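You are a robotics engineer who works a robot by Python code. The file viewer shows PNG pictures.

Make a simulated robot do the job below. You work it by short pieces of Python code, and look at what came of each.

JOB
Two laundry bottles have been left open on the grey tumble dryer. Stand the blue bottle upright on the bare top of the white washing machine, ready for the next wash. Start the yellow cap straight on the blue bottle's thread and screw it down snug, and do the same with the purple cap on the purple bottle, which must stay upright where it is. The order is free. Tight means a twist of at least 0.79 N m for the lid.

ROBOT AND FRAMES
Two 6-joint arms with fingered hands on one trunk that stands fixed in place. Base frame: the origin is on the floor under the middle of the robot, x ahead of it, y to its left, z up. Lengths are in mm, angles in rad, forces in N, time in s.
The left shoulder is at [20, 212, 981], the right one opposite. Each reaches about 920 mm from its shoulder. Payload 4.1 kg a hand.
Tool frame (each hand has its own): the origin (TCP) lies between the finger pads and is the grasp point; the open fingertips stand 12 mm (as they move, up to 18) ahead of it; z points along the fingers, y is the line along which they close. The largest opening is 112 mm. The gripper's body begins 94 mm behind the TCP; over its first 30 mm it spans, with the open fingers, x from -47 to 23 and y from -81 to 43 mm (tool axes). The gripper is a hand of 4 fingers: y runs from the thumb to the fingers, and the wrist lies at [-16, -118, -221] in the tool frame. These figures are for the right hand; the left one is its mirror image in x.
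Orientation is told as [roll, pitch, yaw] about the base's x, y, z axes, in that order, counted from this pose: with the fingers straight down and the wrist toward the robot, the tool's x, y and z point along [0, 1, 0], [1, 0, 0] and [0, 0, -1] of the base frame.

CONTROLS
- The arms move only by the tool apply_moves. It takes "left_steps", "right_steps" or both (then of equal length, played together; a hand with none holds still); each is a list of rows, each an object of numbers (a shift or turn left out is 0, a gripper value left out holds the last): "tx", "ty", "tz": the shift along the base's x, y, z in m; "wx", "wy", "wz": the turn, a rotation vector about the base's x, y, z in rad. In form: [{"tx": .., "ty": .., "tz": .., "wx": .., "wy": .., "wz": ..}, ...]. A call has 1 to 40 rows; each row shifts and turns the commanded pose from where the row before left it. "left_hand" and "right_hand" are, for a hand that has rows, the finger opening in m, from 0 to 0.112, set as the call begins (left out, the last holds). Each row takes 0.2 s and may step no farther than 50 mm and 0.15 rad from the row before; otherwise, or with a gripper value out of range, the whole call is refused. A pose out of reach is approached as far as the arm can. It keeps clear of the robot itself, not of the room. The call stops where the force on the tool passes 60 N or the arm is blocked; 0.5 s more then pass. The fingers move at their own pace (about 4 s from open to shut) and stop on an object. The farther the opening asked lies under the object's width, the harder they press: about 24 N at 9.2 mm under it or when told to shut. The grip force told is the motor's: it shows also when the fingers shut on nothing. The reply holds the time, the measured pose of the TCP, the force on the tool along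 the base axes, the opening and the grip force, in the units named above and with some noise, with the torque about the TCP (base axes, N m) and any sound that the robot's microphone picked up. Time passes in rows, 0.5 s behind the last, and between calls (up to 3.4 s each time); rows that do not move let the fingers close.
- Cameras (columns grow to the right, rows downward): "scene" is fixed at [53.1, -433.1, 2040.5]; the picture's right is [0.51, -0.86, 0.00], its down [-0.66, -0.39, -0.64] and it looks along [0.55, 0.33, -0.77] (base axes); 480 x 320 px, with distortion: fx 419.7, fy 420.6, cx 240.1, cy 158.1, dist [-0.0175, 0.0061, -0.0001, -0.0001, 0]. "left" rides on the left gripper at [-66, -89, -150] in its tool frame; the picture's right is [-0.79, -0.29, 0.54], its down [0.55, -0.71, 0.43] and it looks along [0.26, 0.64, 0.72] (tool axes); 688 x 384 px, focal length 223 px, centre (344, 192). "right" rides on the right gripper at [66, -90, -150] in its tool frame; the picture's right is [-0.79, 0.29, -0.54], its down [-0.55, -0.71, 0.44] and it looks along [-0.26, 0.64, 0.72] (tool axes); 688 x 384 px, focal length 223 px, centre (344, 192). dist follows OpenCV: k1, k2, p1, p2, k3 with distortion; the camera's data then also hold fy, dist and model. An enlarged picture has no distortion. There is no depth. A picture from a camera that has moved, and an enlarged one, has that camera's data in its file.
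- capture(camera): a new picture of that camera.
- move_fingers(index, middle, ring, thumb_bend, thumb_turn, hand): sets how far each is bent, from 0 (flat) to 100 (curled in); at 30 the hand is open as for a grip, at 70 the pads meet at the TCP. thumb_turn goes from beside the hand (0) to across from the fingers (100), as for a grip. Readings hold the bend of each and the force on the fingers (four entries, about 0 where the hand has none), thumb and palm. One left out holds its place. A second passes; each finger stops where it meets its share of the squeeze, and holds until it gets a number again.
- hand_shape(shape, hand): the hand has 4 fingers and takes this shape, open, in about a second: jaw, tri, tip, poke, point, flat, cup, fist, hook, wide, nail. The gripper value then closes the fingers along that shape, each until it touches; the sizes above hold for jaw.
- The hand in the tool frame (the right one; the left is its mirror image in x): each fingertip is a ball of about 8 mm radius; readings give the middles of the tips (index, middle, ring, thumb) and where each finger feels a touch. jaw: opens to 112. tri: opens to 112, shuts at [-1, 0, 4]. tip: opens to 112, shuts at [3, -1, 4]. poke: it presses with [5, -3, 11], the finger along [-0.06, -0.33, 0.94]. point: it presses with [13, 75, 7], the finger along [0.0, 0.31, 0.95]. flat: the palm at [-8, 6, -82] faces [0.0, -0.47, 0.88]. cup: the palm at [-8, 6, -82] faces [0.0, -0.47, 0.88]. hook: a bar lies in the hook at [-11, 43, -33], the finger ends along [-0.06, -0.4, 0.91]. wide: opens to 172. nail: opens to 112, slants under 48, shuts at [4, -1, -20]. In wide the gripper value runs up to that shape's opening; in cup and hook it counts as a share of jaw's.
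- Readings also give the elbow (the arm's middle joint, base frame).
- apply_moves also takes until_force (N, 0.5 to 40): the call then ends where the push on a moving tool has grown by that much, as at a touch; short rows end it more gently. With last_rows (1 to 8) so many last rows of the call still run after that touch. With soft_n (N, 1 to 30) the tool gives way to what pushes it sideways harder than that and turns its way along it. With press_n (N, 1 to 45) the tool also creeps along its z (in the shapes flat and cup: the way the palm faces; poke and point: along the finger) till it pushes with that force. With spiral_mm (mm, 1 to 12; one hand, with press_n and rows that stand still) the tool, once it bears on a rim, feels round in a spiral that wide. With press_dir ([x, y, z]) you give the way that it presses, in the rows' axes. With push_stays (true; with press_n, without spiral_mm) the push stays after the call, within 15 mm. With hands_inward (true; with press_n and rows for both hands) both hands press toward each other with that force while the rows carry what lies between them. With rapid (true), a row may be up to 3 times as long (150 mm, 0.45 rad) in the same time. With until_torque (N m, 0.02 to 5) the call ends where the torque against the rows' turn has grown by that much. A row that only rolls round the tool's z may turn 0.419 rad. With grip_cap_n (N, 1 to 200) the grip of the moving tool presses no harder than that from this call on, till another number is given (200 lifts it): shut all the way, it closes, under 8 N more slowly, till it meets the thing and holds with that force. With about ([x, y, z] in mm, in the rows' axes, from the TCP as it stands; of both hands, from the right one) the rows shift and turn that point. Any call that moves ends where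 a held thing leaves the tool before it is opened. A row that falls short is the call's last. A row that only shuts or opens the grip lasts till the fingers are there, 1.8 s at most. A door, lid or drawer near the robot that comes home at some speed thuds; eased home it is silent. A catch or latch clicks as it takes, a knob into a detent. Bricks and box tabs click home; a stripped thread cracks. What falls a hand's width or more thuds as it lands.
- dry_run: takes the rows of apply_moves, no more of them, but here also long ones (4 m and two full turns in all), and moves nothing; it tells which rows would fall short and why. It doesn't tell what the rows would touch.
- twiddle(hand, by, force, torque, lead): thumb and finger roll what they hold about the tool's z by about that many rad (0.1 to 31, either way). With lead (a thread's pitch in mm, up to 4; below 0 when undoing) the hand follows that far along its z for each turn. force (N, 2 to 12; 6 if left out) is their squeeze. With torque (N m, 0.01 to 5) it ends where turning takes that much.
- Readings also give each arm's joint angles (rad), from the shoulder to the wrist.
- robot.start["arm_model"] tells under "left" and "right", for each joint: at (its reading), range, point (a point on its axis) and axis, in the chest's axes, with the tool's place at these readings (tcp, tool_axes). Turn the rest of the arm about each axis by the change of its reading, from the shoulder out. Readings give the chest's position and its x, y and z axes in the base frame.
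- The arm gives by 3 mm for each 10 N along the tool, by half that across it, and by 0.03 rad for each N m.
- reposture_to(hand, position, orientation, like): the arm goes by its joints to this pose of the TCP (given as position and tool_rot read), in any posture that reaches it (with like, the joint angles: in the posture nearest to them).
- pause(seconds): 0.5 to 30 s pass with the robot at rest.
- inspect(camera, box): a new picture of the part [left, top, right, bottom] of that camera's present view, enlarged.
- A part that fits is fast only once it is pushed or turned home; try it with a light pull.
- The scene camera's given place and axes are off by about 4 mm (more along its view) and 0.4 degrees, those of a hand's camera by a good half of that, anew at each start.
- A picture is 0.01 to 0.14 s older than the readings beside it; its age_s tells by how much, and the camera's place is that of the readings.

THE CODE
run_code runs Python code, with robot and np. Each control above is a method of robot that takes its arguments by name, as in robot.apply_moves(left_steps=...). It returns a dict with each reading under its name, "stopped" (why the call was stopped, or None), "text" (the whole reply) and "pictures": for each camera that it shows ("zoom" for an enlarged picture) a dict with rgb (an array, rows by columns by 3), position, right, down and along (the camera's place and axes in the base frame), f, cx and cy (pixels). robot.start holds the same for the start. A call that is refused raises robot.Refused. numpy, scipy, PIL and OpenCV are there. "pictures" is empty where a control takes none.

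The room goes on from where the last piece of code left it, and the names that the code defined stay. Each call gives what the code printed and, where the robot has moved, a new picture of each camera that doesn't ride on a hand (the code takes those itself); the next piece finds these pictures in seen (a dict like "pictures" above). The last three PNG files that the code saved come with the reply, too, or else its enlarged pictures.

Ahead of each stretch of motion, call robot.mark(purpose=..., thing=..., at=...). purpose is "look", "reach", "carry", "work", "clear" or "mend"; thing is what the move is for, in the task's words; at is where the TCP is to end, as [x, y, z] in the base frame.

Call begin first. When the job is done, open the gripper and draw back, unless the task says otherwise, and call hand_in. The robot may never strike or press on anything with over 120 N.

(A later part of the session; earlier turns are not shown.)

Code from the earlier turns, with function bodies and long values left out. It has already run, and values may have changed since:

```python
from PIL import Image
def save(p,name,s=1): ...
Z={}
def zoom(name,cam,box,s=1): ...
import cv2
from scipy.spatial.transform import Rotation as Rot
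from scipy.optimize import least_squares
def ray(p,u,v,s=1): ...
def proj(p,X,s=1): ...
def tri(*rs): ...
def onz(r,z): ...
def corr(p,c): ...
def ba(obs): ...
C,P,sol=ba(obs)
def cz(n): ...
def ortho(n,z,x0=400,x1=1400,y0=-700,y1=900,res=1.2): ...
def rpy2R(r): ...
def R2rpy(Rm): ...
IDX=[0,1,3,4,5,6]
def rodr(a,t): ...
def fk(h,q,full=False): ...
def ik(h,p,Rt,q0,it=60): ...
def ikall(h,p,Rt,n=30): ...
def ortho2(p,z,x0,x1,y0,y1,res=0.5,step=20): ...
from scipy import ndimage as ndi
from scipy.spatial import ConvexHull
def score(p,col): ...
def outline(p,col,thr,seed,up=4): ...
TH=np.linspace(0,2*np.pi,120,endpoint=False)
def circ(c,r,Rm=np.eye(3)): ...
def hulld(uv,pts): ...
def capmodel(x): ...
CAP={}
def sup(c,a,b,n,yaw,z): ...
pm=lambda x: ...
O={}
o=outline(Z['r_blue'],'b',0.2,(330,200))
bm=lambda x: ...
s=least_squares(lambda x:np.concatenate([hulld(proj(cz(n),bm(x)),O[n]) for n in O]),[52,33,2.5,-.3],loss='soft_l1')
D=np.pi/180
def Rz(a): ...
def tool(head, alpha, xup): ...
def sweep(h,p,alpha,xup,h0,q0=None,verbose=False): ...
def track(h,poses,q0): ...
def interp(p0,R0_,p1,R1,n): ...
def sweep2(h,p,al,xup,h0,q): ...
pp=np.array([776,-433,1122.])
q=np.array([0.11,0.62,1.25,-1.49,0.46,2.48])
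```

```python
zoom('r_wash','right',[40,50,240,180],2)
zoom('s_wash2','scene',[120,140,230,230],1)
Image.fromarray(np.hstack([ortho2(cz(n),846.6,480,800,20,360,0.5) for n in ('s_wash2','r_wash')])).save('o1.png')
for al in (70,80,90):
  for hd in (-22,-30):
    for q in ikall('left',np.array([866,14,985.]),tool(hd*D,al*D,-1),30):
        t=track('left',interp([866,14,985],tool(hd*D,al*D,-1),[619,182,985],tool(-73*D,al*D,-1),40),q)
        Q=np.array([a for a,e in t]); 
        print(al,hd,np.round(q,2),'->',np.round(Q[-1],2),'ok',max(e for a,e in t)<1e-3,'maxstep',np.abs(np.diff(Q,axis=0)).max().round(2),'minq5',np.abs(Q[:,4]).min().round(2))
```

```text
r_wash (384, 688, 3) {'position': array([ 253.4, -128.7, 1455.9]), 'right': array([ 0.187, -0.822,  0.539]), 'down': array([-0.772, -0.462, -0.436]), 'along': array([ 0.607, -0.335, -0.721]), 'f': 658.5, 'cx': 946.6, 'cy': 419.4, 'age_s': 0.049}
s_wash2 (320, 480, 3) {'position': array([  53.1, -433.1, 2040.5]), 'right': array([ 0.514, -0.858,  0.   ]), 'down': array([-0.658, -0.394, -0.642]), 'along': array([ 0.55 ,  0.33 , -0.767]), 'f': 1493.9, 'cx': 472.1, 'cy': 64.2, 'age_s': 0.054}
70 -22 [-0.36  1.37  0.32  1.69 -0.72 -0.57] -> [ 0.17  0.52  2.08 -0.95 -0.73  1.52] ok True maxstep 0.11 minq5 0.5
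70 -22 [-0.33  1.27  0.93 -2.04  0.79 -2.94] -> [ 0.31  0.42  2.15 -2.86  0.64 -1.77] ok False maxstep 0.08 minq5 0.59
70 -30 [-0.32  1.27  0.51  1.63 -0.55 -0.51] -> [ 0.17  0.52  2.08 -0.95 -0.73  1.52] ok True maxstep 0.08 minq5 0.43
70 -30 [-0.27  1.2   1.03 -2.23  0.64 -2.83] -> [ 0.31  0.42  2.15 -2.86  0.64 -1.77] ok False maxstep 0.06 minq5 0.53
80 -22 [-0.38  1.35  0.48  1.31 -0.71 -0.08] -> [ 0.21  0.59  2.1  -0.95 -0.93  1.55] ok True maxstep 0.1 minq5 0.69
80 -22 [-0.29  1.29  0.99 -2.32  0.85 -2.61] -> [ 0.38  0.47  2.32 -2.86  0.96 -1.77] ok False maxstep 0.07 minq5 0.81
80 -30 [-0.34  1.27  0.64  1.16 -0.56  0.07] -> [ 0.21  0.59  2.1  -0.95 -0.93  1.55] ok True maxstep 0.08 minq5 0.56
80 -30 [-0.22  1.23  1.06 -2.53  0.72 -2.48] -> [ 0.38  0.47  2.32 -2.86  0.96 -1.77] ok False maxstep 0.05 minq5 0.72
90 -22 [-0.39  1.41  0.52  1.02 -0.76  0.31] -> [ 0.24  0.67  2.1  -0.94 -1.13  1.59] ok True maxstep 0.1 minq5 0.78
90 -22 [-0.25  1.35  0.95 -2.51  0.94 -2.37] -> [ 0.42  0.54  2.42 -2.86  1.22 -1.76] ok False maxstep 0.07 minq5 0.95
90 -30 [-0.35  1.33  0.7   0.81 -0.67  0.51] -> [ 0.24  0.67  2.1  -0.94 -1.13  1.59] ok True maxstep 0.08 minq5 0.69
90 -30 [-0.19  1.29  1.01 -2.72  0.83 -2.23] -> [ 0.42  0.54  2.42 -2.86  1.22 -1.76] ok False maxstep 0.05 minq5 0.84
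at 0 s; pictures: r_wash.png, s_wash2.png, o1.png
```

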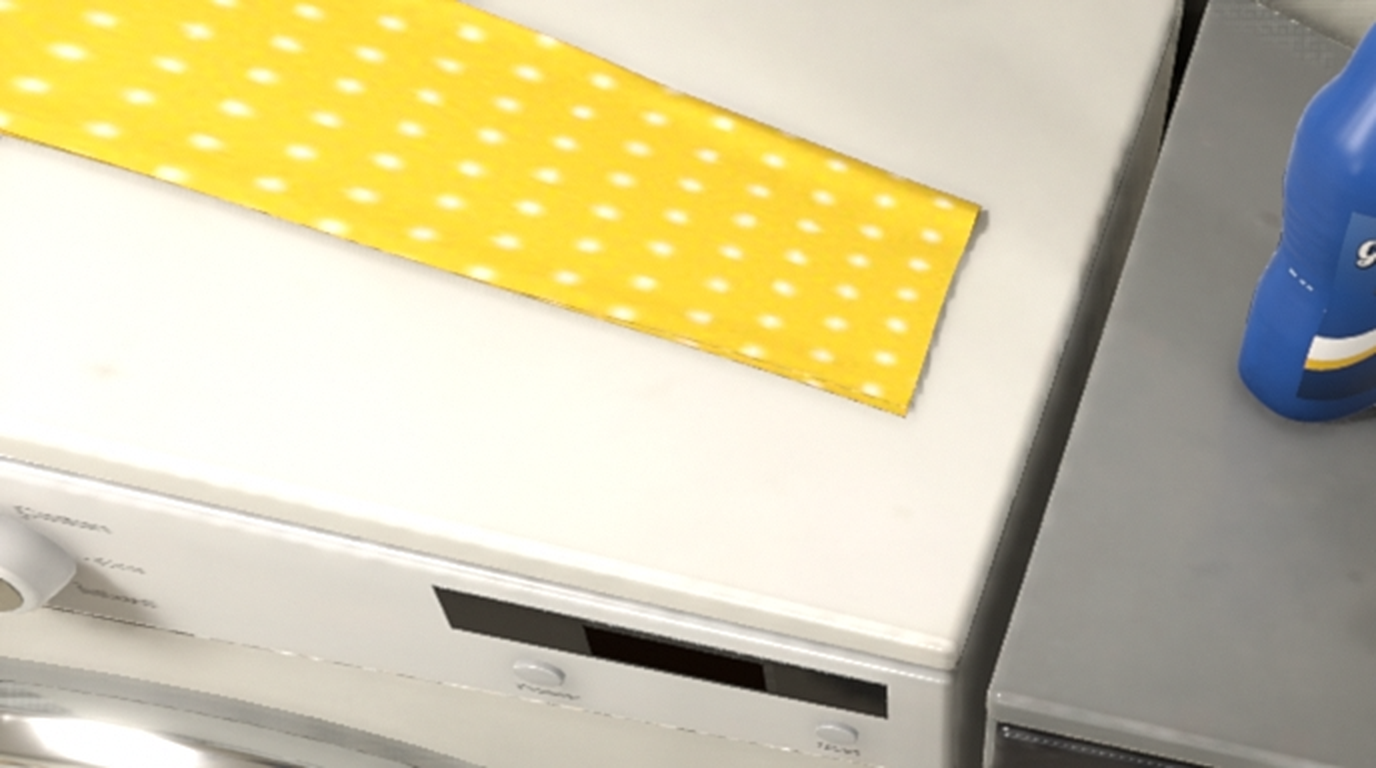

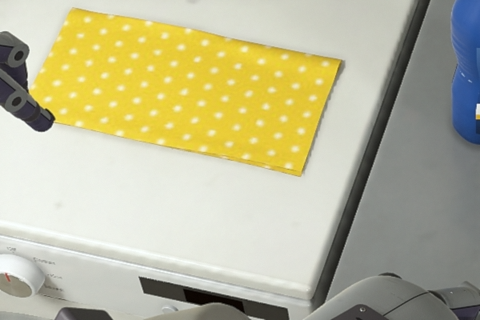

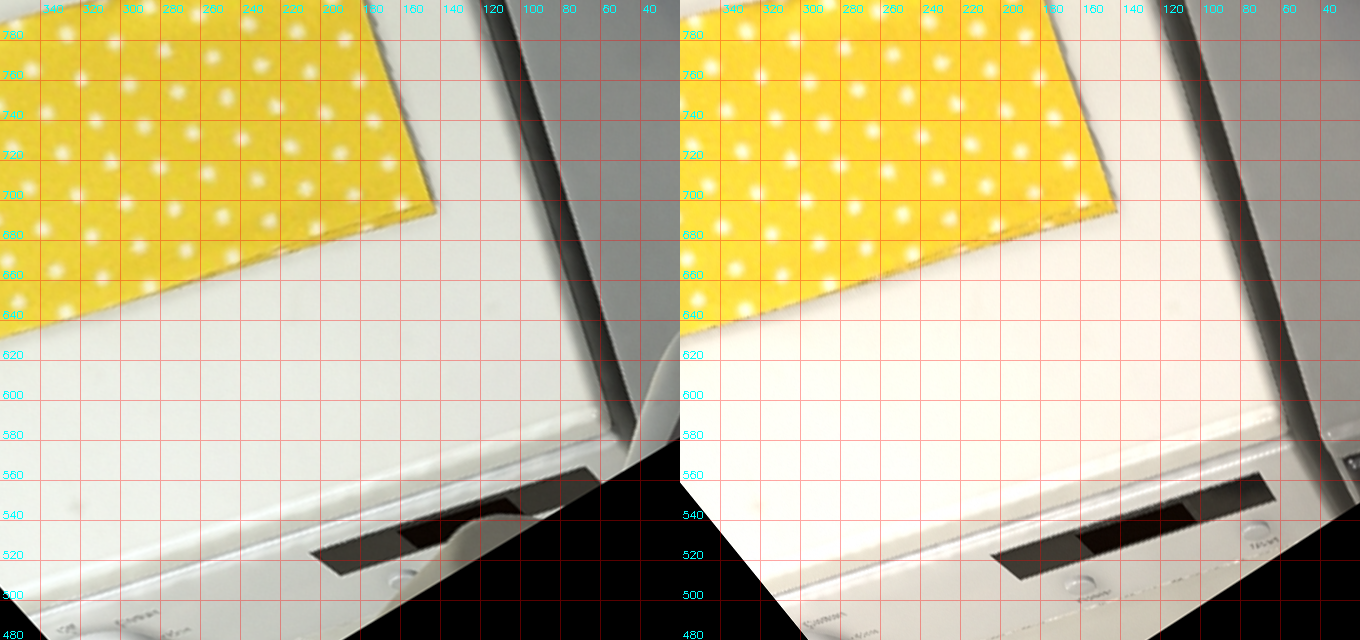

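```python
ST=robot.start
LOG=[]
def upd(r,show=True,hands=('left','right')):
    global ST
    ST=r; LOG.append({k:v for k,v in r.items() if k!='pictures'})
    if show:
        t=r['text']
        other=[h for h in ('left','right') if h not in hands]
        print('\n'.join(l for l in t.split('\n') if not l.startswith('chest') and not any(l.startswith(o+'_') for o in other)))
    return r
def pose(h,r=None):
    r=ST if r is None else r
    return np.array(r[h+'_position'],float),rpy2R(r[h+'_tool_rot'])
def qn(h): return np.array(ST[h+'_joint angles'])[IDX]
def q7(q): return [float(v) for v in (q[0],q[1],0,q[2],q[3],q[4],q[5])]
def rows_from(poses,p0,R0_):
    rows=[]
    for p,Rt in poses:
        d=(np.array(p)-p0)/1000; w=Rot.from_matrix(Rt@R0_.T).as_rotvec()
        rows.append(dict(tx=float(d[0]),ty=float(d[1]),tz=float(d[2]),wx=float(w[0]),wy=float(w[1]),wz=float(w[2]))); p0=np.array(p,float);R0_=Rt
    return rows
def smooth(way,vmax=40,wmax=0.13,blend=25,ramp=3):
    # dense polyline through the way poses, corners rounded, eased at both ends
    Ps=[np.array(way[0][0],float)];Qs=[Rot.from_matrix(way[0][1]).as_quat()]
    for (a,Ra),(b,Rb) in zip(way[:-1],way[1:]):
        n=int(np.ceil(max(np.linalg.norm(np.array(b)-a),Rot.from_matrix(Rb@Ra.T).magnitude()*vmax/wmax,1)))
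        for p,Rt in interp(a,Ra,b,Rb,n):
            qq=Rot.from_matrix(Rt).as_quat(); Ps.append(p);Qs.append(qq if qq@Qs[-1]>0 else -qq)
    X=np.c_[np.array(Ps),np.array(Qs)]; k=int(min(blend,(len(X)-1)//2))
    if k>0:
        Xp=np.r_[2*X[0]-X[k:0:-1],X,2*X[-1]-X[-2:-k-2:-1]]
        X=ndi.uniform_filter1d(Xp,2*k+1,axis=0)[k:-k]
    Ltot=len(X)-1; n=1
    while True:
        w=np.array([min(1,(i+.7)/ramp,(n-i-.3)/ramp) for i in range(n)])
        if w.sum()*vmax>=Ltot: break
        n+=1
    s=np.cumsum(w)/w.sum()*Ltot
    Y=np.stack([np.interp(s,np.arange(len(X)),X[:,j]) for j in range(7)],1)
    return [(y[:3],Rot.from_quat(y[3:]).as_matrix()) for y in Y]
def plan(h,way,**k):
    p0,Rr=pose(h); ps=smooth([(p0,Rr)]+list(way),**k); return rows_from(ps,p0,Rr),ps
def hv(a): return np.array([np.cos(a),np.sin(a),0])
BN=np.array([866.1,14,1083.5]); TZ=846.6
hb=-23*D; Rb=tool(hb,85*D,-1)
gb=np.array([BN[0],BN[1],982])-8*hv(hb); preb=gb-85*hv(hb)+[0,0,8]
qg,e=ik('left',gb,Rb,[-0.38,1.35,0.6,1.1,-0.7,0.1],200); print(qg,e)
qp,e=track('left',interp(gb,Rb,preb,Rb,10),qg)[-1]; print(qp,e,preb)
q0=qn('left')
for t in np.linspace(0,1,11):
    p,Rt,Ps,As=fk('left',q0+(qp-q0)*t,True); line=pose('left')[0]+(preb-pose('left')[0])*t
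    print(round(t,1),p.round(),'wrist',Ps[4].round(),'elbow',Ps[2].round(),'cam',(p+Rt@[-66,-89,-150]).round(),np.linalg.norm(p-line).round())
rows,ps=plan('left',[(preb,Rb),(gb,Rb)])
print(len(rows)); print(robot.dry_run(left_steps=rows)['text'])
for q,e in track('left',ps,q0): print(q.round(2),e<1e-3)
```

```text
[-0.384  1.328  0.638  1.071 -0.746  0.234] 3.839374587115067e-05
[-0.411  1.061  1.276  0.836 -0.984  0.615] 6.505283073183692e-07 [780.493  50.338 990.   ]
0.0 [ 366.  142. 1256.] wrist [ 250.  173. 1477.] elbow [  36.  321. 1338.] cam [ 269.   87. 1406.] 1.0
0.1 [ 402.   62. 1239.] wrist [ 293.  143. 1451.] elbow [  64.  292. 1344.] cam [ 303.   44. 1396.] 71.0
0.2 [ 439.  -10. 1226.] wrist [ 336.  116. 1418.] elbow [  94.  264. 1344.] cam [ 341.    9. 1384.] 136.0
0.3 [ 478.  -70. 1217.] wrist [ 376.   94. 1378.] elbow [ 126.  238. 1339.] cam [ 381.  -19. 1367.] 189.0
0.4 [ 525. -113. 1209.] wrist [ 413.   75. 1333.] elbow [ 158.  215. 1329.] cam [ 423.  -37. 1346.] 227.0
0.5 [ 578. -137. 1199.] wrist [ 446.   60. 1283.] elbow [ 191.  194. 1313.] cam [ 467.  -46. 1318.] 245.0
0.6 [ 636. -138. 1181.] wrist [ 474.   48. 1229.] elbow [ 224.  176. 1293.] cam [ 510.  -45. 1282.] 241.0
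0.7 [ 692. -118. 1151.] wrist [ 496.   39. 1173.] elbow [ 255.  161. 1268.] cam [ 549.  -36. 1239.] 215.0
0.8 [ 740.  -76. 1109.] wrist [ 513.   33. 1114.] elbow [ 284.  150. 1239.] cam [ 580.  -20. 1187.] 164.0
0.9 [ 772.  -18. 1054.] wrist [ 525.   30. 1053.] elbow [ 311.  141. 1205.] cam [ 602.    1. 1130.] 92.0
1.0 [780.  50. 990.] wrist [530.  28. 993.] elbow [ 334.  135. 1169.] cam [ 613.   25. 1069.] 0.0
20
left hand would fall short: row 10, 11, 12, 13, 14, 15, 16, 17 (row 10: joint 6 at its end (1 is at the shoulder); short by 28.0 mm and 0.105 rad; another posture of the arm reaches the last pose)
left fingertips at the last pose, as now bent (base frame): [[888.0, 74.0, 994.0], [887.0, 76.0, 971.0], [881.0, 78.0, 948.0], [836.0, -41.0, 982.0]]
[-0.88 -0.03  1.61 -0.66  1.33  0.75] True
[-0.84 -0.04  1.67 -0.68  1.23  0.81] True
[-0.78 -0.04  1.76 -0.72  1.07  0.93] True
[-0.71 -0.04  1.86 -0.79  0.89  1.09] True
[-0.64 -0.02  1.96 -0.93  0.72  1.3 ] True
[-0.55  0.01  2.05 -1.16  0.55  1.6 ] True
[-0.45  0.05  2.13 -1.54  0.43  2.04] True
[-0.33  0.12  2.16 -2.02  0.38  2.57] True
[-0.26  0.2   2.14 -2.39  0.42  3.  ] True
[-0.22  0.29  2.11 -2.58  0.52  3.  ] False
[-0.21  0.39  2.08 -2.66  0.64  3.  ] False
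[-0.21  0.49  2.03 -2.69  0.75  3.  ] False
[-0.21  0.59  1.97 -2.69  0.85  3.  ] False
[-0.21  0.7   1.89 -2.66  0.93  3.  ] False
[-0.22  0.81  1.79 -2.63  1.    3.  ] False
[-0.23  0.93  1.66 -2.57  1.05  3.  ] False
[-0.24  1.04  1.48 -2.52  1.02  3.  ] False
[-0.25  1.15  1.27 -2.47  0.95  3.  ] False
[-0.26  1.23  1.11 -2.43  0.9   3.  ] False
[-0.26  1.27  1.03 -2.41  0.87  3.  ] False
at 0 s; pictures: scene
```

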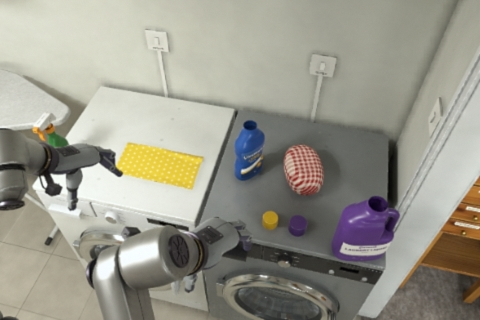

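```python
def ikpos(h,p,q0):
    q=np.array(q0,float)
    for _ in range(60):
        pc,Rc,Ps,As=fk(h,q,True); e=p-pc
        if np.linalg.norm(e)<.05: break
        J=np.cross(As[:3],pc-Ps[:3]).T; dq=J.T@np.linalg.solve(J@J.T+50*np.eye(3),e); q[:3]+=dq*min(1,.3/np.abs(dq).max())
    return q
def wristpath(h,q0,q1,pts,n=16):
    pts=np.array(pts,float); s=np.r_[0,np.cumsum(np.linalg.norm(np.diff(pts,axis=0),axis=1))]; s/=s[-1]
    way=[];q=q0.copy()
    for t in np.linspace(0,1,n+1)[1:]:
        q[3:]=(q0+(q1-q0)*t)[3:]; q=ikpos(h,np.array([np.interp(t,s,pts[:,j]) for j in range(3)]),q); way.append(fk(h,q))
    return way
way=wristpath('left',q0,qp,[pose('left')[0],preb-90*hv(hb)+[0,0,45],preb])
way[-1]=(preb,Rb)
rows,ps=plan('left',way,vmax=45,wmax=.13)
print(len(rows)); print(robot.dry_run(left_steps=rows)['text'])
for (p,Rt),(q,e) in zip(ps,track('left',ps,q0)): print(p.round(),R2rpy(Rt).round(2),q.round(2),e<1e-3,fk('left',q,True)[2][4].round())
```

```text
19
every row is in reach
left fingertips at the last pose, as now bent (base frame): [[810.0, 107.0, 1002.0], [808.0, 109.0, 979.0], [803.0, 111.0, 956.0], [757.0, -8.0, 990.0]]
[ 372.  141. 1251.] [-0.03 -0.   -0.12] [-0.87 -0.03  1.59 -0.63  1.33  0.72] True [ 257.  177. 1472.]
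[ 386.  138. 1242.] [-0.1 -0.  -0.1] [-0.8  -0.02  1.6  -0.58  1.25  0.72] True [ 273.  189. 1460.]
[ 409.  134. 1227.] [-0.21 -0.   -0.08] [-0.71 -0.01  1.62 -0.5   1.12  0.71] True [ 296.  206. 1440.]
[ 434.  130. 1210.] [-0.33 -0.   -0.04] [-0.61  0.01  1.65 -0.41  0.98  0.7 ] True [ 319.  223. 1413.]
[ 460.  126. 1193.] [-0.45 -0.01  0.  ] [-0.52  0.03  1.68 -0.32  0.83  0.7 ] True [ 340.  237. 1384.]
[ 486.  121. 1176.] [-0.57 -0.01  0.06] [-0.44  0.07  1.71 -0.23  0.69  0.69] True [ 359.  248. 1352.]
[ 511.  117. 1159.] [-0.68 -0.01  0.12] [-0.38  0.11  1.74 -0.14  0.54  0.69] True [ 375.  254. 1320.]
[ 537.  113. 1141.] [-0.79 -0.    0.19] [-0.34  0.15  1.77 -0.04  0.39  0.68] True [ 390.  256. 1286.]
[ 564.  108. 1124.] [-0.89  0.01  0.26] [-0.3   0.21  1.8   0.05  0.24  0.68] True [ 403.  254. 1251.]
[ 591.  104. 1106.] [-0.98  0.02  0.35] [-0.28  0.27  1.82  0.13  0.09  0.69] True [ 415.  245. 1217.]
[ 618.   99. 1088.] [-1.06  0.02  0.44] [-0.27  0.35  1.8   0.32 -0.05  0.59] True [ 427.  231. 1184.]
[ 646.   94. 1069.] [-1.13  0.03  0.55] [-0.28  0.44  1.8   0.36 -0.22  0.64] True [ 440.  211. 1151.]
[ 674.   89. 1051.] [-1.2   0.03  0.66] [-0.29  0.53  1.77  0.46 -0.38  0.64] True [ 452.  187. 1120.]
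[ 700.   83. 1034.] [-1.25  0.03  0.77] [-0.31  0.63  1.71  0.55 -0.53  0.63] True [ 467.  157. 1091.]
[ 725.   74. 1020.] [-1.31  0.02  0.88] [-0.34  0.74  1.63  0.64 -0.67  0.63] True [ 482.  123. 1064.]
[ 748.   64. 1008.] [-1.37  0.01  0.99] [-0.37  0.86  1.52  0.72 -0.8   0.63] True [ 499.   87. 1037.]
[766.  57. 998.] [-1.43  0.    1.08] [-0.39  0.96  1.4   0.78 -0.91  0.62] True [ 515.   56. 1013.]
[776.  52. 992.] [-1.47 -0.    1.14] [-0.41  1.03  1.32  0.82 -0.96  0.62] True [525.  36. 999.]
[780.  50. 990.] [-1.48  0.    1.17] [-0.41  1.06  1.28  0.84 -0.98  0.61] True [530.  28. 993.]
at 0 s; pictures: scene
```

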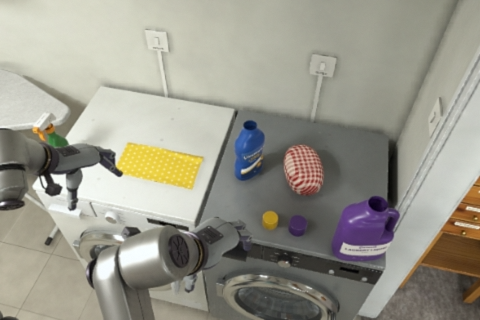

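```python
def mark(pu,th,at): robot.mark(purpose=pu,thing=th,at=[float(v) for v in at])
def cap(name,cam,s=2):
    r=robot.capture(camera=cam); Z[name]=r['pictures'][cam]; save(Z[name],name+'.png',s); return Z[name]
mark('reach','blue bottle',gb)
upd(robot.apply_moves(left_steps=rows,left_hand=0.112),hands=['left'])
cap('l1','left');
```

```text
time: 4.2
left_position: [782.6, 51.8, 989.8]
left_tool_rot: [-1.48, -0.002, 1.165]
left_contact_force: [0.2, 1.1, -0.7]
left_ft_torque: [0.0, 0.01, 0.0]
left_opening: 111.9
left_grasp_force: 0.1
left_shape: jaw
left_bend: [30.0, 30.0, 30.0, 30.0, 97.0]
left_finger forces: [0.0, 0.0, 0.0, 0.1, 0.0, 0.0]
left_fingertips: [[-12.1, 63.1, 4.2], [11.1, 63.6, 3.9], [33.9, 64.2, -0.8], [0.7, -63.5, 1.5]]
left_joint angles: [-0.408, 1.059, 0.0, 1.271, 0.836, -0.974, 0.606]
left_elbow: [331.8, 136.6, 1168.9]
left joints allow a turn about the tool's z of: [4.363, -1.396]
at 4 s; pictures: scene, l1.png
```

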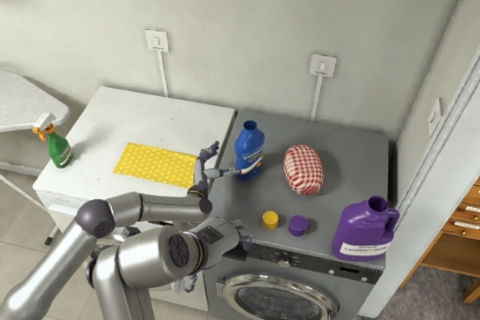

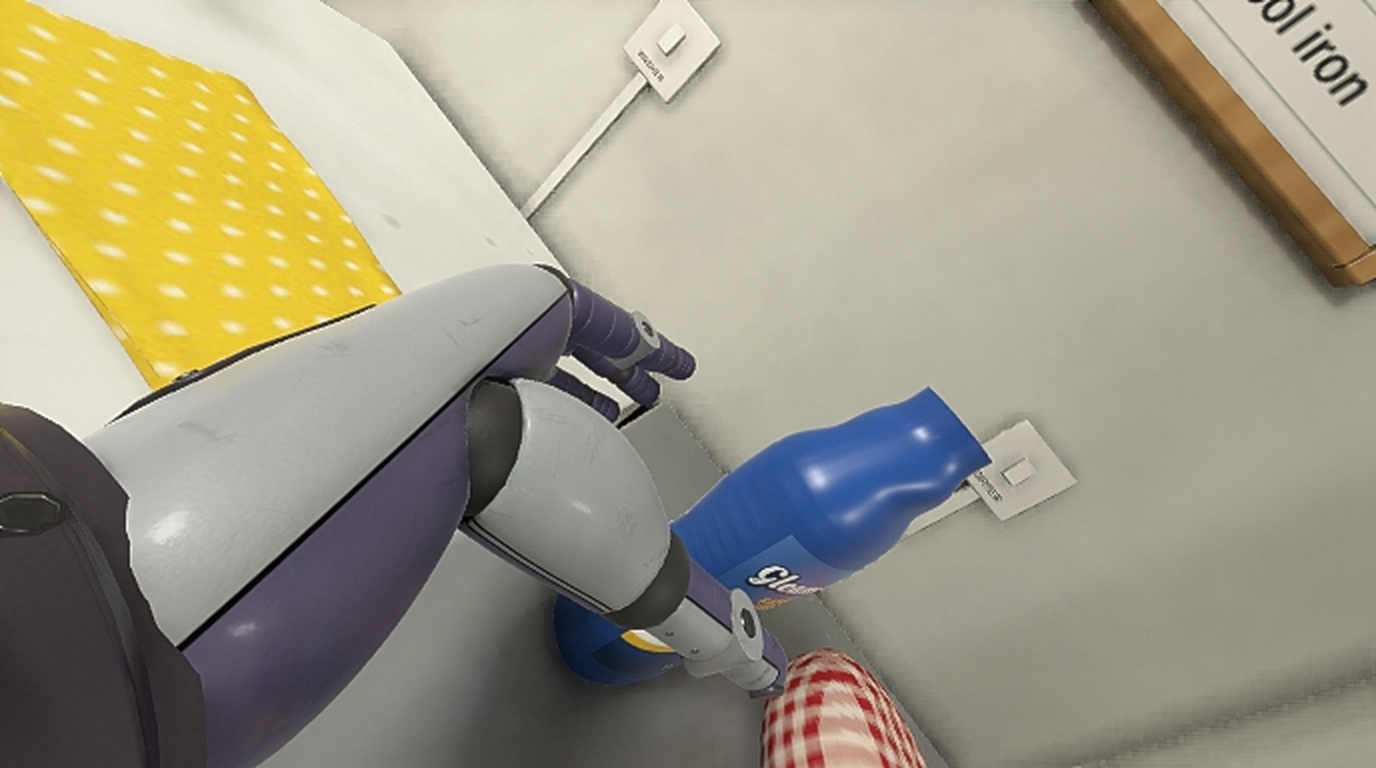

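```python
def overlay(n,curves,s=2,p=None,name=None):
    p=cz(n) if p is None else p
    im=cv2.resize(np.asarray(Z[n]['rgb']).astype('uint8'),None,fx=s,fy=s,interpolation=cv2.INTER_CUBIC)
    for c in curves:
        for u,v in proj(p,c,s): cv2.circle(im,(int(u),int(v)),1,(255,0,0),-1)
    Image.fromarray(im).save((name or n)+'.png')
zoom('l1z','left',[400,170,520,290],2)
overlay('l1z',[circ(BN,22.05),np.array([P['blabel']])])
p,Rt=pose('left'); print(Rt.T@(Z['l1z']['position']-p))
p,Rt=pose('left',robot.start); print(Rt.T@(Z['l0']['position']-p))
p,Rt=pose('right',robot.start); print(Rt.T@(Z['r0']['position']-p))
print(fk('left',qn('left'))[0])
r=robot.capture(camera='left'); print(r.keys(), r['pictures']['left']['position'])
```

```text
l1z (384, 688, 3) {'position': array([ 614.4,   24.4, 1070.4]), 'right': array([ 0.446, -0.503,  0.74 ]), 'down': array([ 0.074, -0.803, -0.591]), 'along': array([ 0.892,  0.318, -0.321]), 'f': 713.3, 'cx': -27.2, 'cy': 70.4, 'age_s': 0.041}
[ -67.419  -91.41  -150.457]
[ -67.404  -90.081 -150.08 ]
[  66.096  -89.236 -148.045]
[782.142  51.212 990.731]
dict_keys(['stopped', 'text', 'taken', 'pictures']) [ 614.4   24.4 1070.4]
at 4 s; pictures: l1z.png
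```

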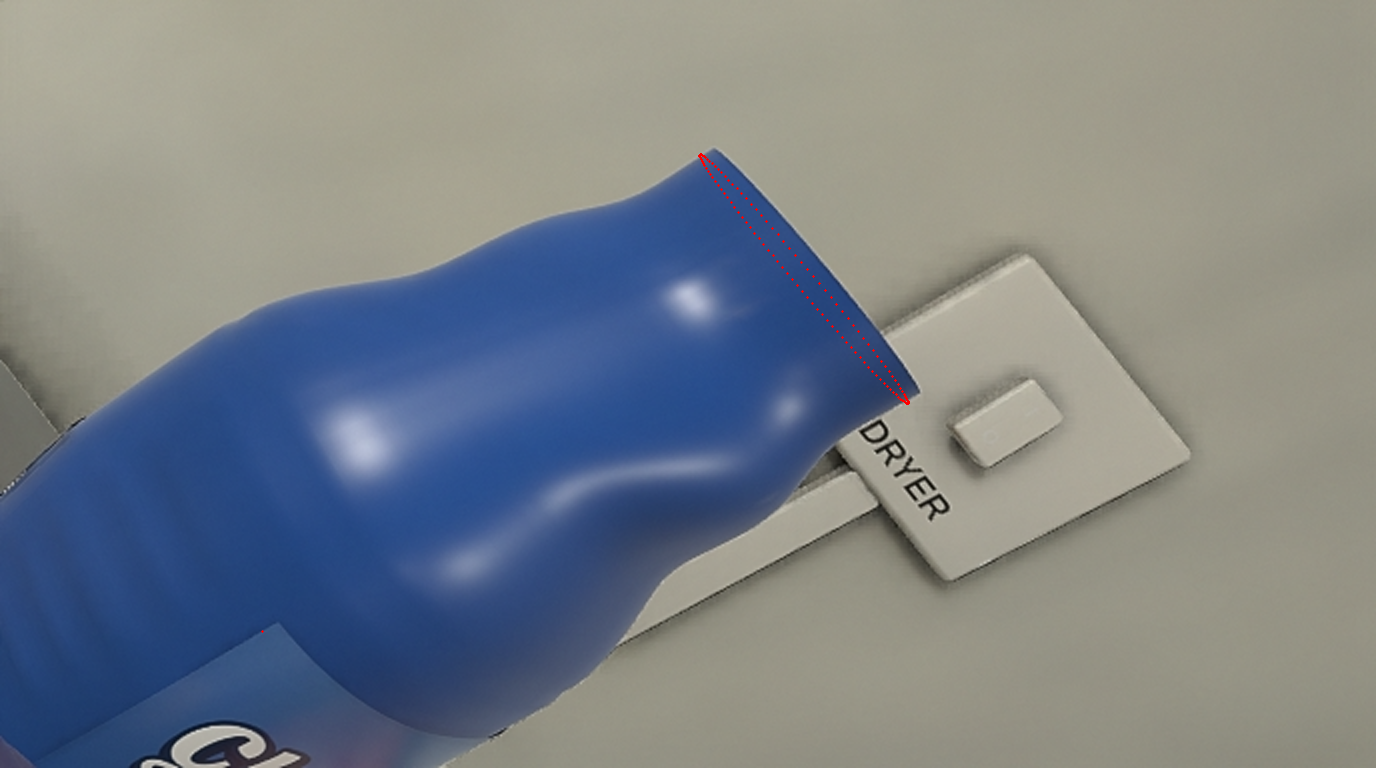

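```python
CMD={'left':(preb.copy(),Rb.copy()),'right':pose('right')}
def go(h,way,opening=None,still=0,show=True,kw={},frm=None,**k):
    p0,Rr=CMD[h] if frm is None else frm
    ps=smooth([(p0,Rr)]+list(way),**k) if len(way) else []
    rows=rows_from(ps,p0,Rr)+[{'tx':0.0}]*still
    a={h+'_steps':rows}
    if opening is not None: a[h+'_hand']=opening/1000
    r=upd(robot.apply_moves(**a,**kw),show,hands=[h])
    if r['stopped'] or 'press_n' in kw or 'soft_n' in kw: CMD[h]=pose(h)
    elif len(way): CMD[h]=(np.array(way[-1][0],float),way[-1][1])
    return r
r=go('left',[(gb,Rb)],opening=92,vmax=28,ramp=2)
if not r['stopped'] and max(r['left_finger forces'])<1:
    go('left',[],opening=0,still=3)
cap('l2','left');
```

```text
time: 5.7
left_position: [860.3, 18.5, 981.3]
left_tool_rot: [-1.485, 0.001, 1.171]
left_contact_force: [-0.4, 0.3, -0.1]
left_ft_torque: [0.0, -0.01, 0.01]
left_opening: 92.9
left_grasp_force: 0.1
left_shape: jaw
left_bend: [37.0, 37.0, 37.0, 36.0, 98.0]
left_finger forces: [0.0, 0.0, 0.0, 0.0, 0.0, 0.0]
left_fingertips: [[-11.1, 52.3, 3.6], [11.4, 53.4, 3.9], [33.6, 53.8, 0.1], [0.6, -53.9, 3.6]]
left_joint angles: [-0.38, 1.33, 0.0, 0.628, 1.075, -0.742, 0.227]
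left_elbow: [364.3, 101.2, 1076.7]
left joints allow a turn about the tool's z of: [2.443, -1.222]
time: 7.8
left_position: [860.3, 18.7, 981.3]
left_tool_rot: [-1.482, -0.002, 1.173]
left_contact_force: [0.1, -0.3, -1.4]
left_mean force: [0.31, 0.63, -0.01]
left_ft_torque: [0.1, -0.05, 0.06]
left_opening: 55.4
left_grasp_force: 24.1
left_shape: jaw
left_bend: [49.0, 50.0, 52.0, 53.0, 100.0]
left_finger forces: [12.2, 8.7, 2.8, 0.0, 23.2, 0.1]
left_fingertips: [[-9.4, 37.1, 4.5], [11.0, 36.5, 4.2], [30.8, 34.2, 0.1], [-0.4, -37.3, 2.5]]
left_touch: [[-9.8, 32.4, 4.4], [10.5, 30.9, 5.0], [30.5, 27.8, 1.2], [-0.5, -31.3, 2.9]]
left_joint angles: [-0.38, 1.332, 0.0, 0.628, 1.073, -0.745, 0.229]
left_elbow: [364.3, 101.2, 1076.7]
left joints allow a turn about the tool's z of: [2.443, -1.222]
at 8 s; pictures: scene, l2.png
```

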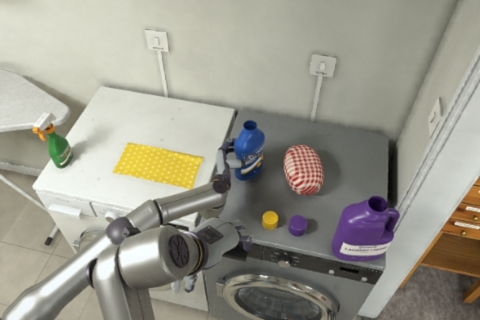

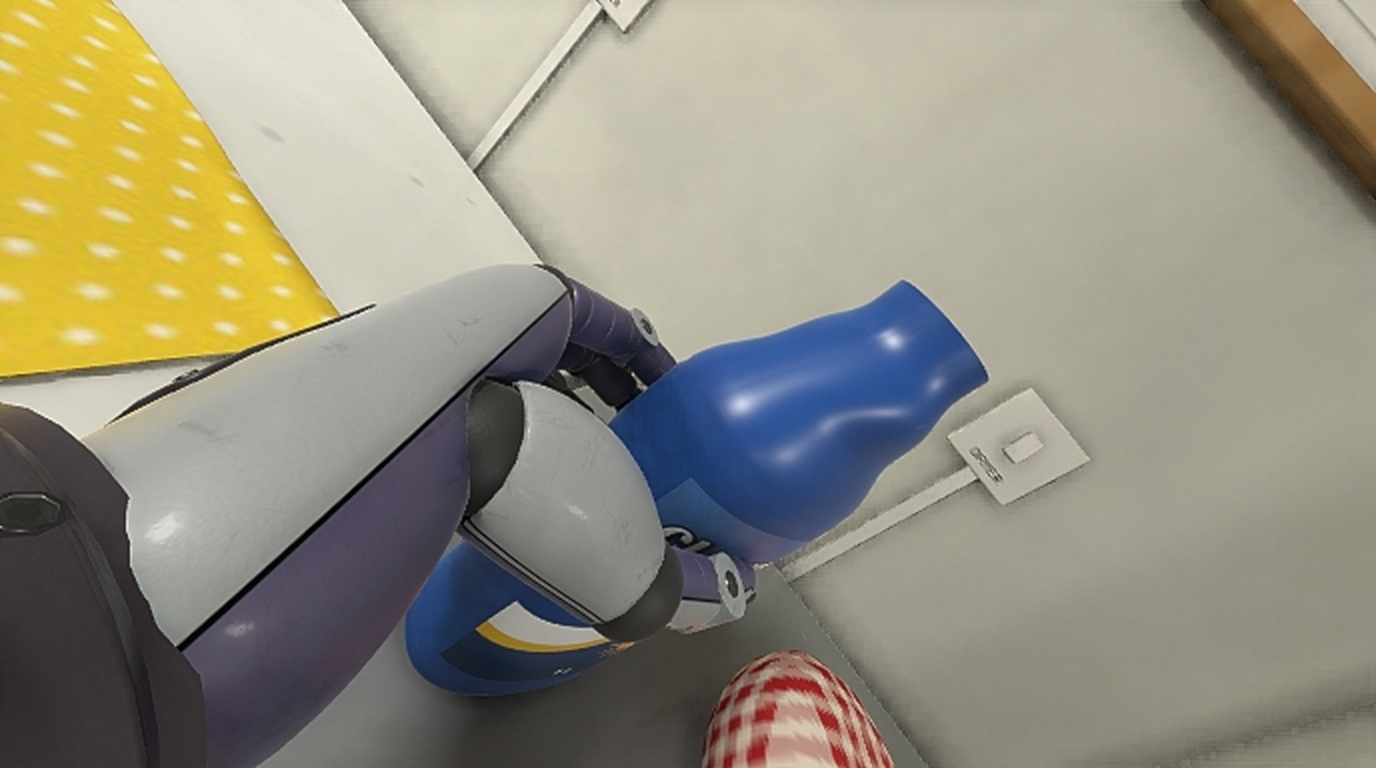

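```python
zoom('l2z','left',[380,120,520,240],2)
PL=np.array([626.,170,982]); hp=-76*D; Rp=tool(hp,85*D,-1); gp=PL-7*hv(hp)
mark('carry','blue bottle',gp)
r=go('left',[(gb+[-8,3,35],Rb)],vmax=14,ramp=2)
cap('l3','left'); zoom('l3z','left',[380,120,520,240],2)
a=np.asarray(Z['l2']['rgb']).astype('uint8');b=np.asarray(Z['l3']['rgb']).astype('uint8')
Image.fromarray(cv2.resize(cv2.addWeighted(a,.5,b,.5,0),None,fx=2,fy=2)).save('d.png')
```

```text
l2z (384, 688, 3) {'position': array([ 691.1,   -9.5, 1060.1]), 'right': array([ 0.447, -0.501,  0.741]), 'down': array([ 0.08 , -0.803, -0.591]), 'along': array([ 0.891,  0.323, -0.319]), 'f': 713.3, 'cx': 4.8, 'cy': 230.4, 'age_s': 0.042}
time: 9.2
left_position: [850.2, 21.8, 1017.3]
left_tool_rot: [-1.48, 0.001, 1.172]
left_contact_force: [0.1, -0.5, -7.6]
left_ft_torque: [0.03, 0.08, 0.0]
left_opening: 54.4
left_grasp_force: 23.8
left_shape: jaw
left_bend: [49.0, 50.0, 52.0, 54.0, 100.0]
left_finger forces: [11.7, 8.7, 3.1, 0.1, 23.8, 0.1]
left_fingertips: [[-9.4, 37.1, 4.5], [11.0, 36.5, 4.2], [30.8, 34.2, 0.1], [1.4, -38.2, 3.1]]
left_touch: [[-9.3, 31.9, 5.6], [10.4, 30.8, 4.9], [30.8, 27.9, 0.7], [1.1, -33.1, 3.8]]
left_joint angles: [-0.4, 1.237, 0.0, 0.716, 1.1, -0.754, 0.204]
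left_elbow: [356.3, 109.1, 1111.1]
left joints allow a turn about the tool's z of: [2.793, -1.222]
l3z (384, 688, 3) {'position': array([ 681.8,   -5.6, 1095.8]), 'right': array([ 0.447, -0.501,  0.741]), 'down': array([ 0.079, -0.803, -0.59 ]), 'along': array([ 0.891,  0.322, -0.32 ]), 'f': 713.3, 'cx': 4.8, 'cy': 230.4, 'age_s': 0.039}
at 9 s; pictures: scene, l3.png, l3z.png, d.png
```

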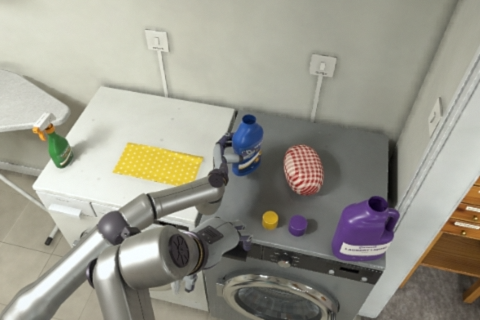

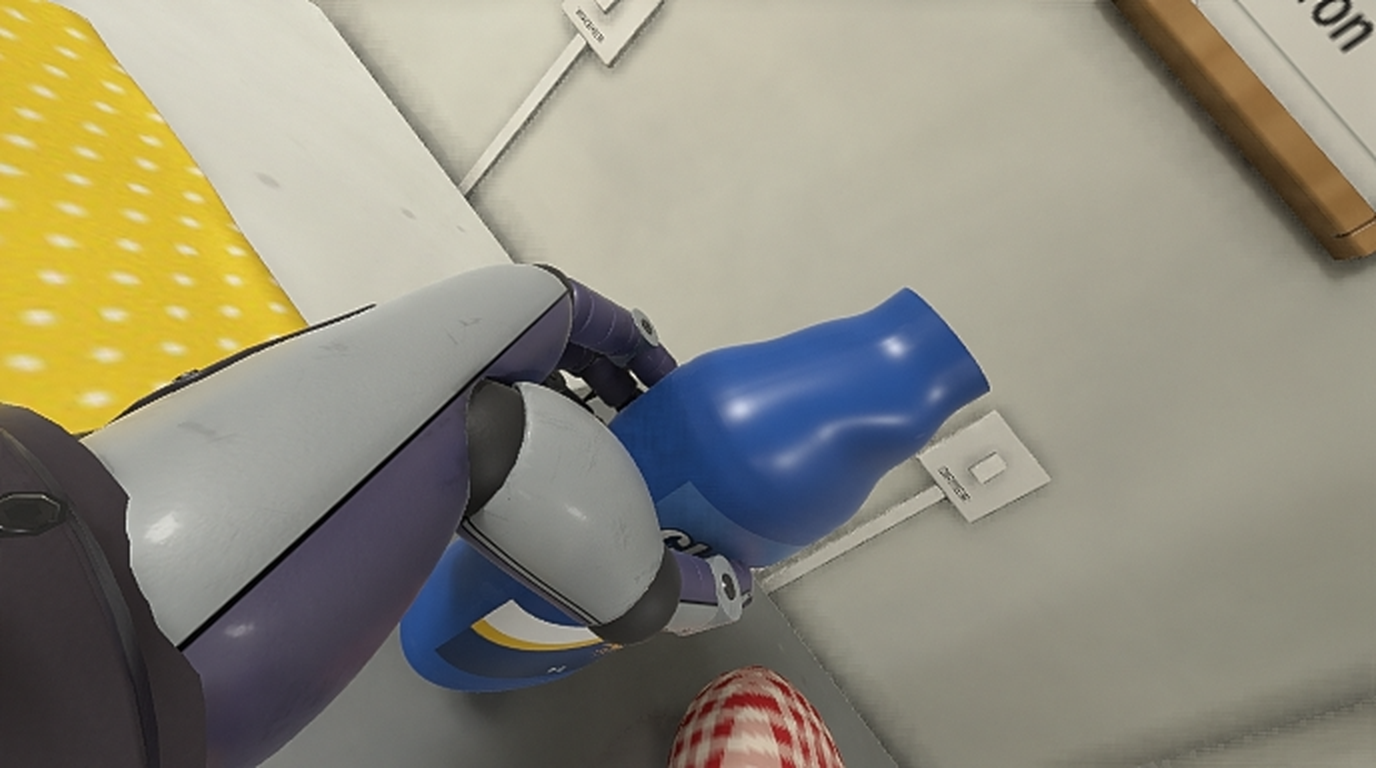

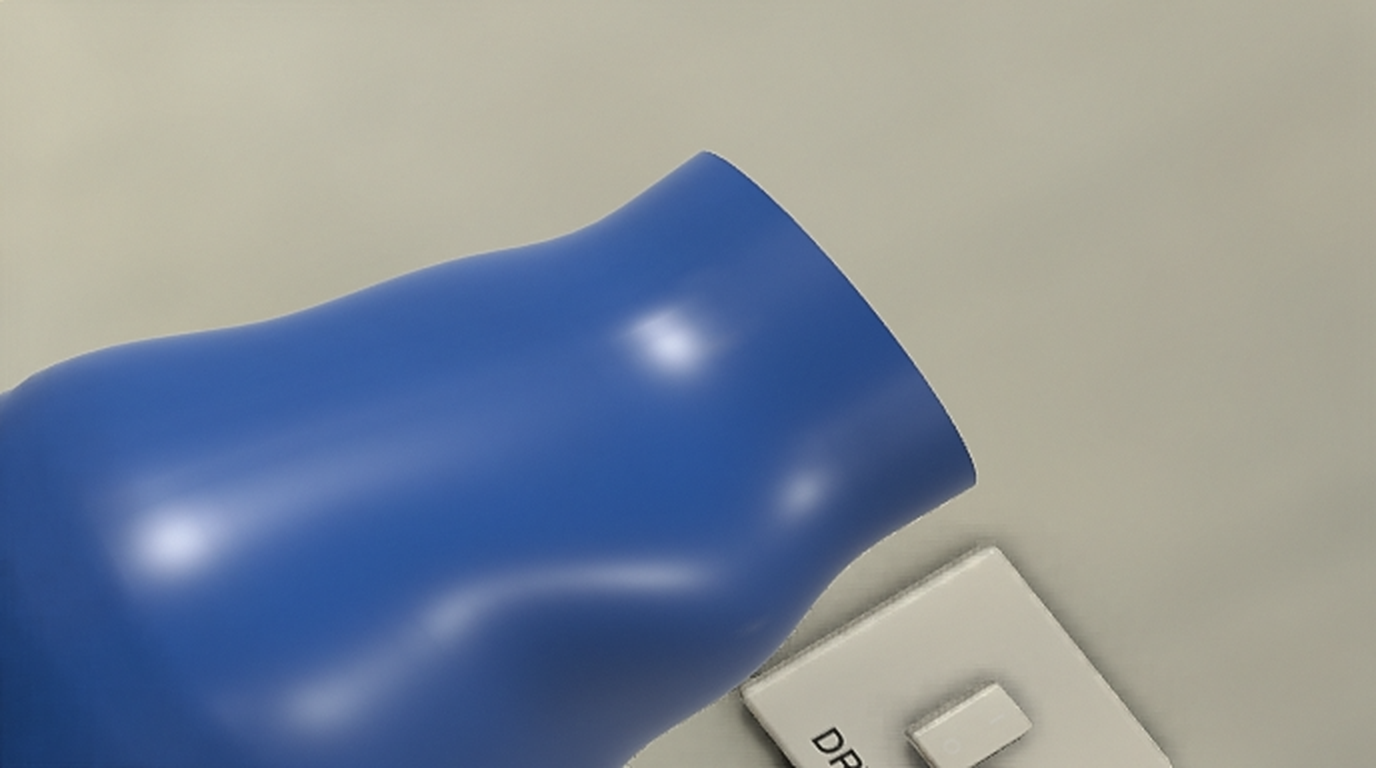

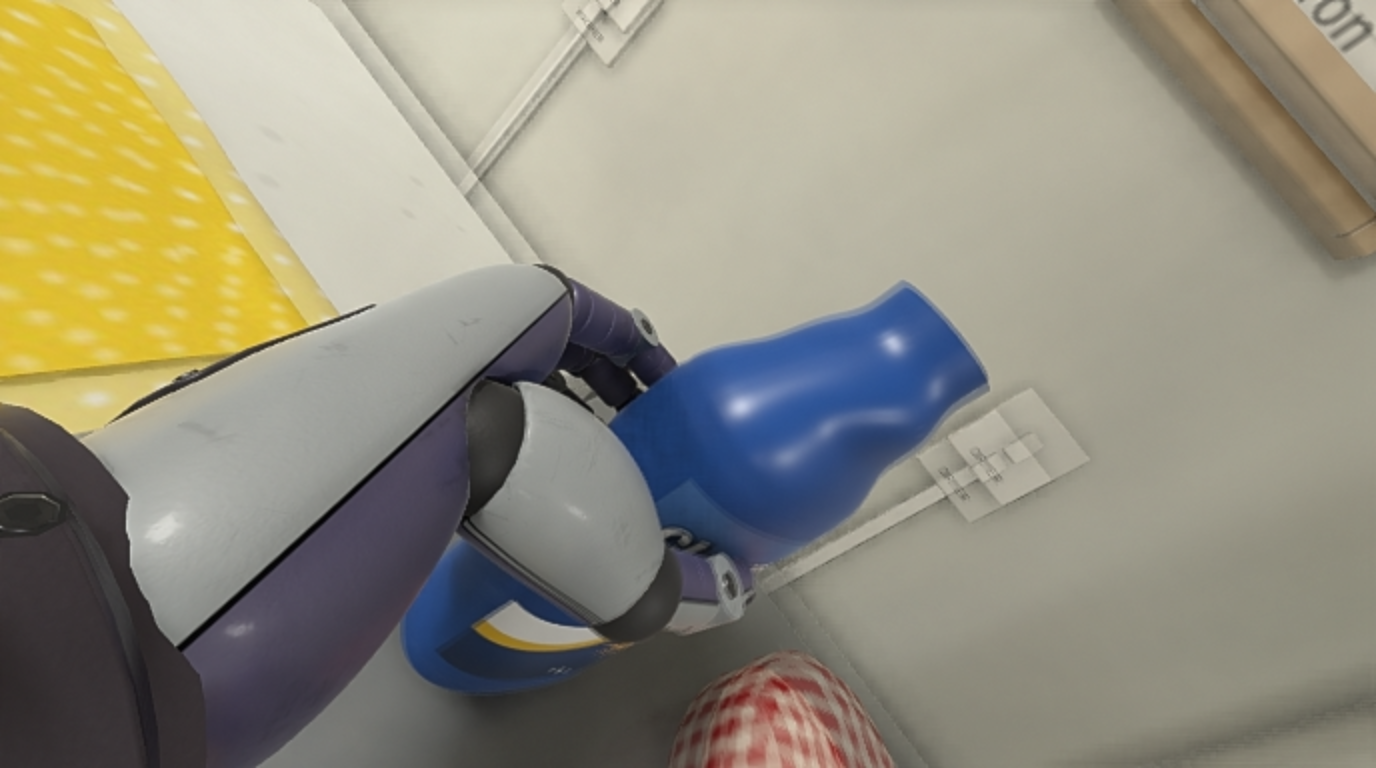

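```python
gp=PL-7*hv(hp)+[-1,-1,0]
way=[(gp+[0,0,33],Rp),(gp+[0,0,10],Rp)]
ps=smooth([CMD['left']]+way,vmax=30,wmax=.1,blend=20)
d=robot.dry_run(left_steps=rows_from(ps,*CMD['left']))['text']; print(len(ps),d)
if d.startswith('every'):
    r=go('left',way,vmax=30,wmax=.1,blend=20)
    if not r['stopped'] and r['left_contact_force'][2]<-5:
        r=go('left',[(gp+[0,0,-8],Rp)],vmax=2,ramp=1,kw=dict(until_force=5))
cap('l4','left'); zoom('s4z','scene',[120,120,260,230],3);
```

```text
13 every row is in reach
left fingertips at the last pose, as now bent (base frame): [[660.0, 181.0, 1001.0], [659.0, 183.0, 981.0], [656.0, 188.0, 961.0], [587.0, 165.0, 991.0]]
time: 12.1
left_position: [622.6, 176.3, 991.3]
left_tool_rot: [-1.48, -0.001, 0.241]
left_contact_force: [0.3, 0.5, -8.5]
left_ft_torque: [0.04, 0.01, -0.02]
left_opening: 54.2
left_grasp_force: 24.0
left_shape: jaw
left_bend: [49.0, 50.0, 52.0, 55.0, 100.0]
left_finger forces: [12.1, 8.8, 2.8, 0.1, 23.7, 0.0]
left_fingertips: [[-9.4, 37.1, 4.5], [11.7, 34.0, 3.5], [30.6, 32.8, -0.1], [1.2, -38.4, 2.5]]
left_touch: [[-9.9, 32.3, 4.8], [9.8, 30.3, 5.0], [30.6, 26.3, 0.2], [-0.8, -32.7, 3.7]]
left_joint angles: [0.236, 0.635, 0.0, 2.053, -1.035, -1.018, 1.637]
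left_elbow: [261.7, 363.1, 1219.7]
left joints allow a turn about the tool's z of: [2.094, -0.698]
time: 14.4
left_position: [623.3, 176.6, 980.5]
left_tool_rot: [-1.48, -0.004, 0.241]
left_contact_force: [-0.4, 0.5, -5.1]
left_ft_torque: [0.06, -0.08, -0.02]
left_opening: 54.2
left_grasp_force: 23.8
left_shape: jaw
left_bend: [49.0, 50.0, 52.0, 55.0, 100.0]
left_finger forces: [12.0, 8.4, 3.0, 0.1, 23.8, 0.0]
left_fingertips: [[-9.4, 37.1, 4.5], [11.7, 34.0, 3.5], [30.6, 32.8, -0.1], [-0.3, -38.8, 3.3]]
left_touch: [[-9.4, 32.6, 4.3], [9.3, 30.3, 4.7], [32.1, 27.3, 1.4], [-1.1, -32.4, 2.4]]
left_joint angles: [0.244, 0.658, 0.0, 2.047, -1.033, -1.031, 1.62]
left_elbow: [267.9, 361.1, 1214.8]
left joints allow a turn about the tool's z of: [2.094, -0.698]
stopped in row 9 (left hand): the force on the tool changed by as much as was asked; the commanded pose now lies on the row's line, as far along as the tool got
s4z (320, 480, 3) {'position': array([  53.1, -433.1, 2040.5]), 'right': array([ 0.514, -0.858,  0.   ]), 'down': array([-0.658, -0.394, -0.642]), 'along': array([ 0.55 ,  0.33 , -0.767]), 'f': 1221.8, 'cx': 386.0, 'cy': 110.8, 'age_s': 0.029}
at 14 s; pictures: scene, l4.png, s4z.png
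```

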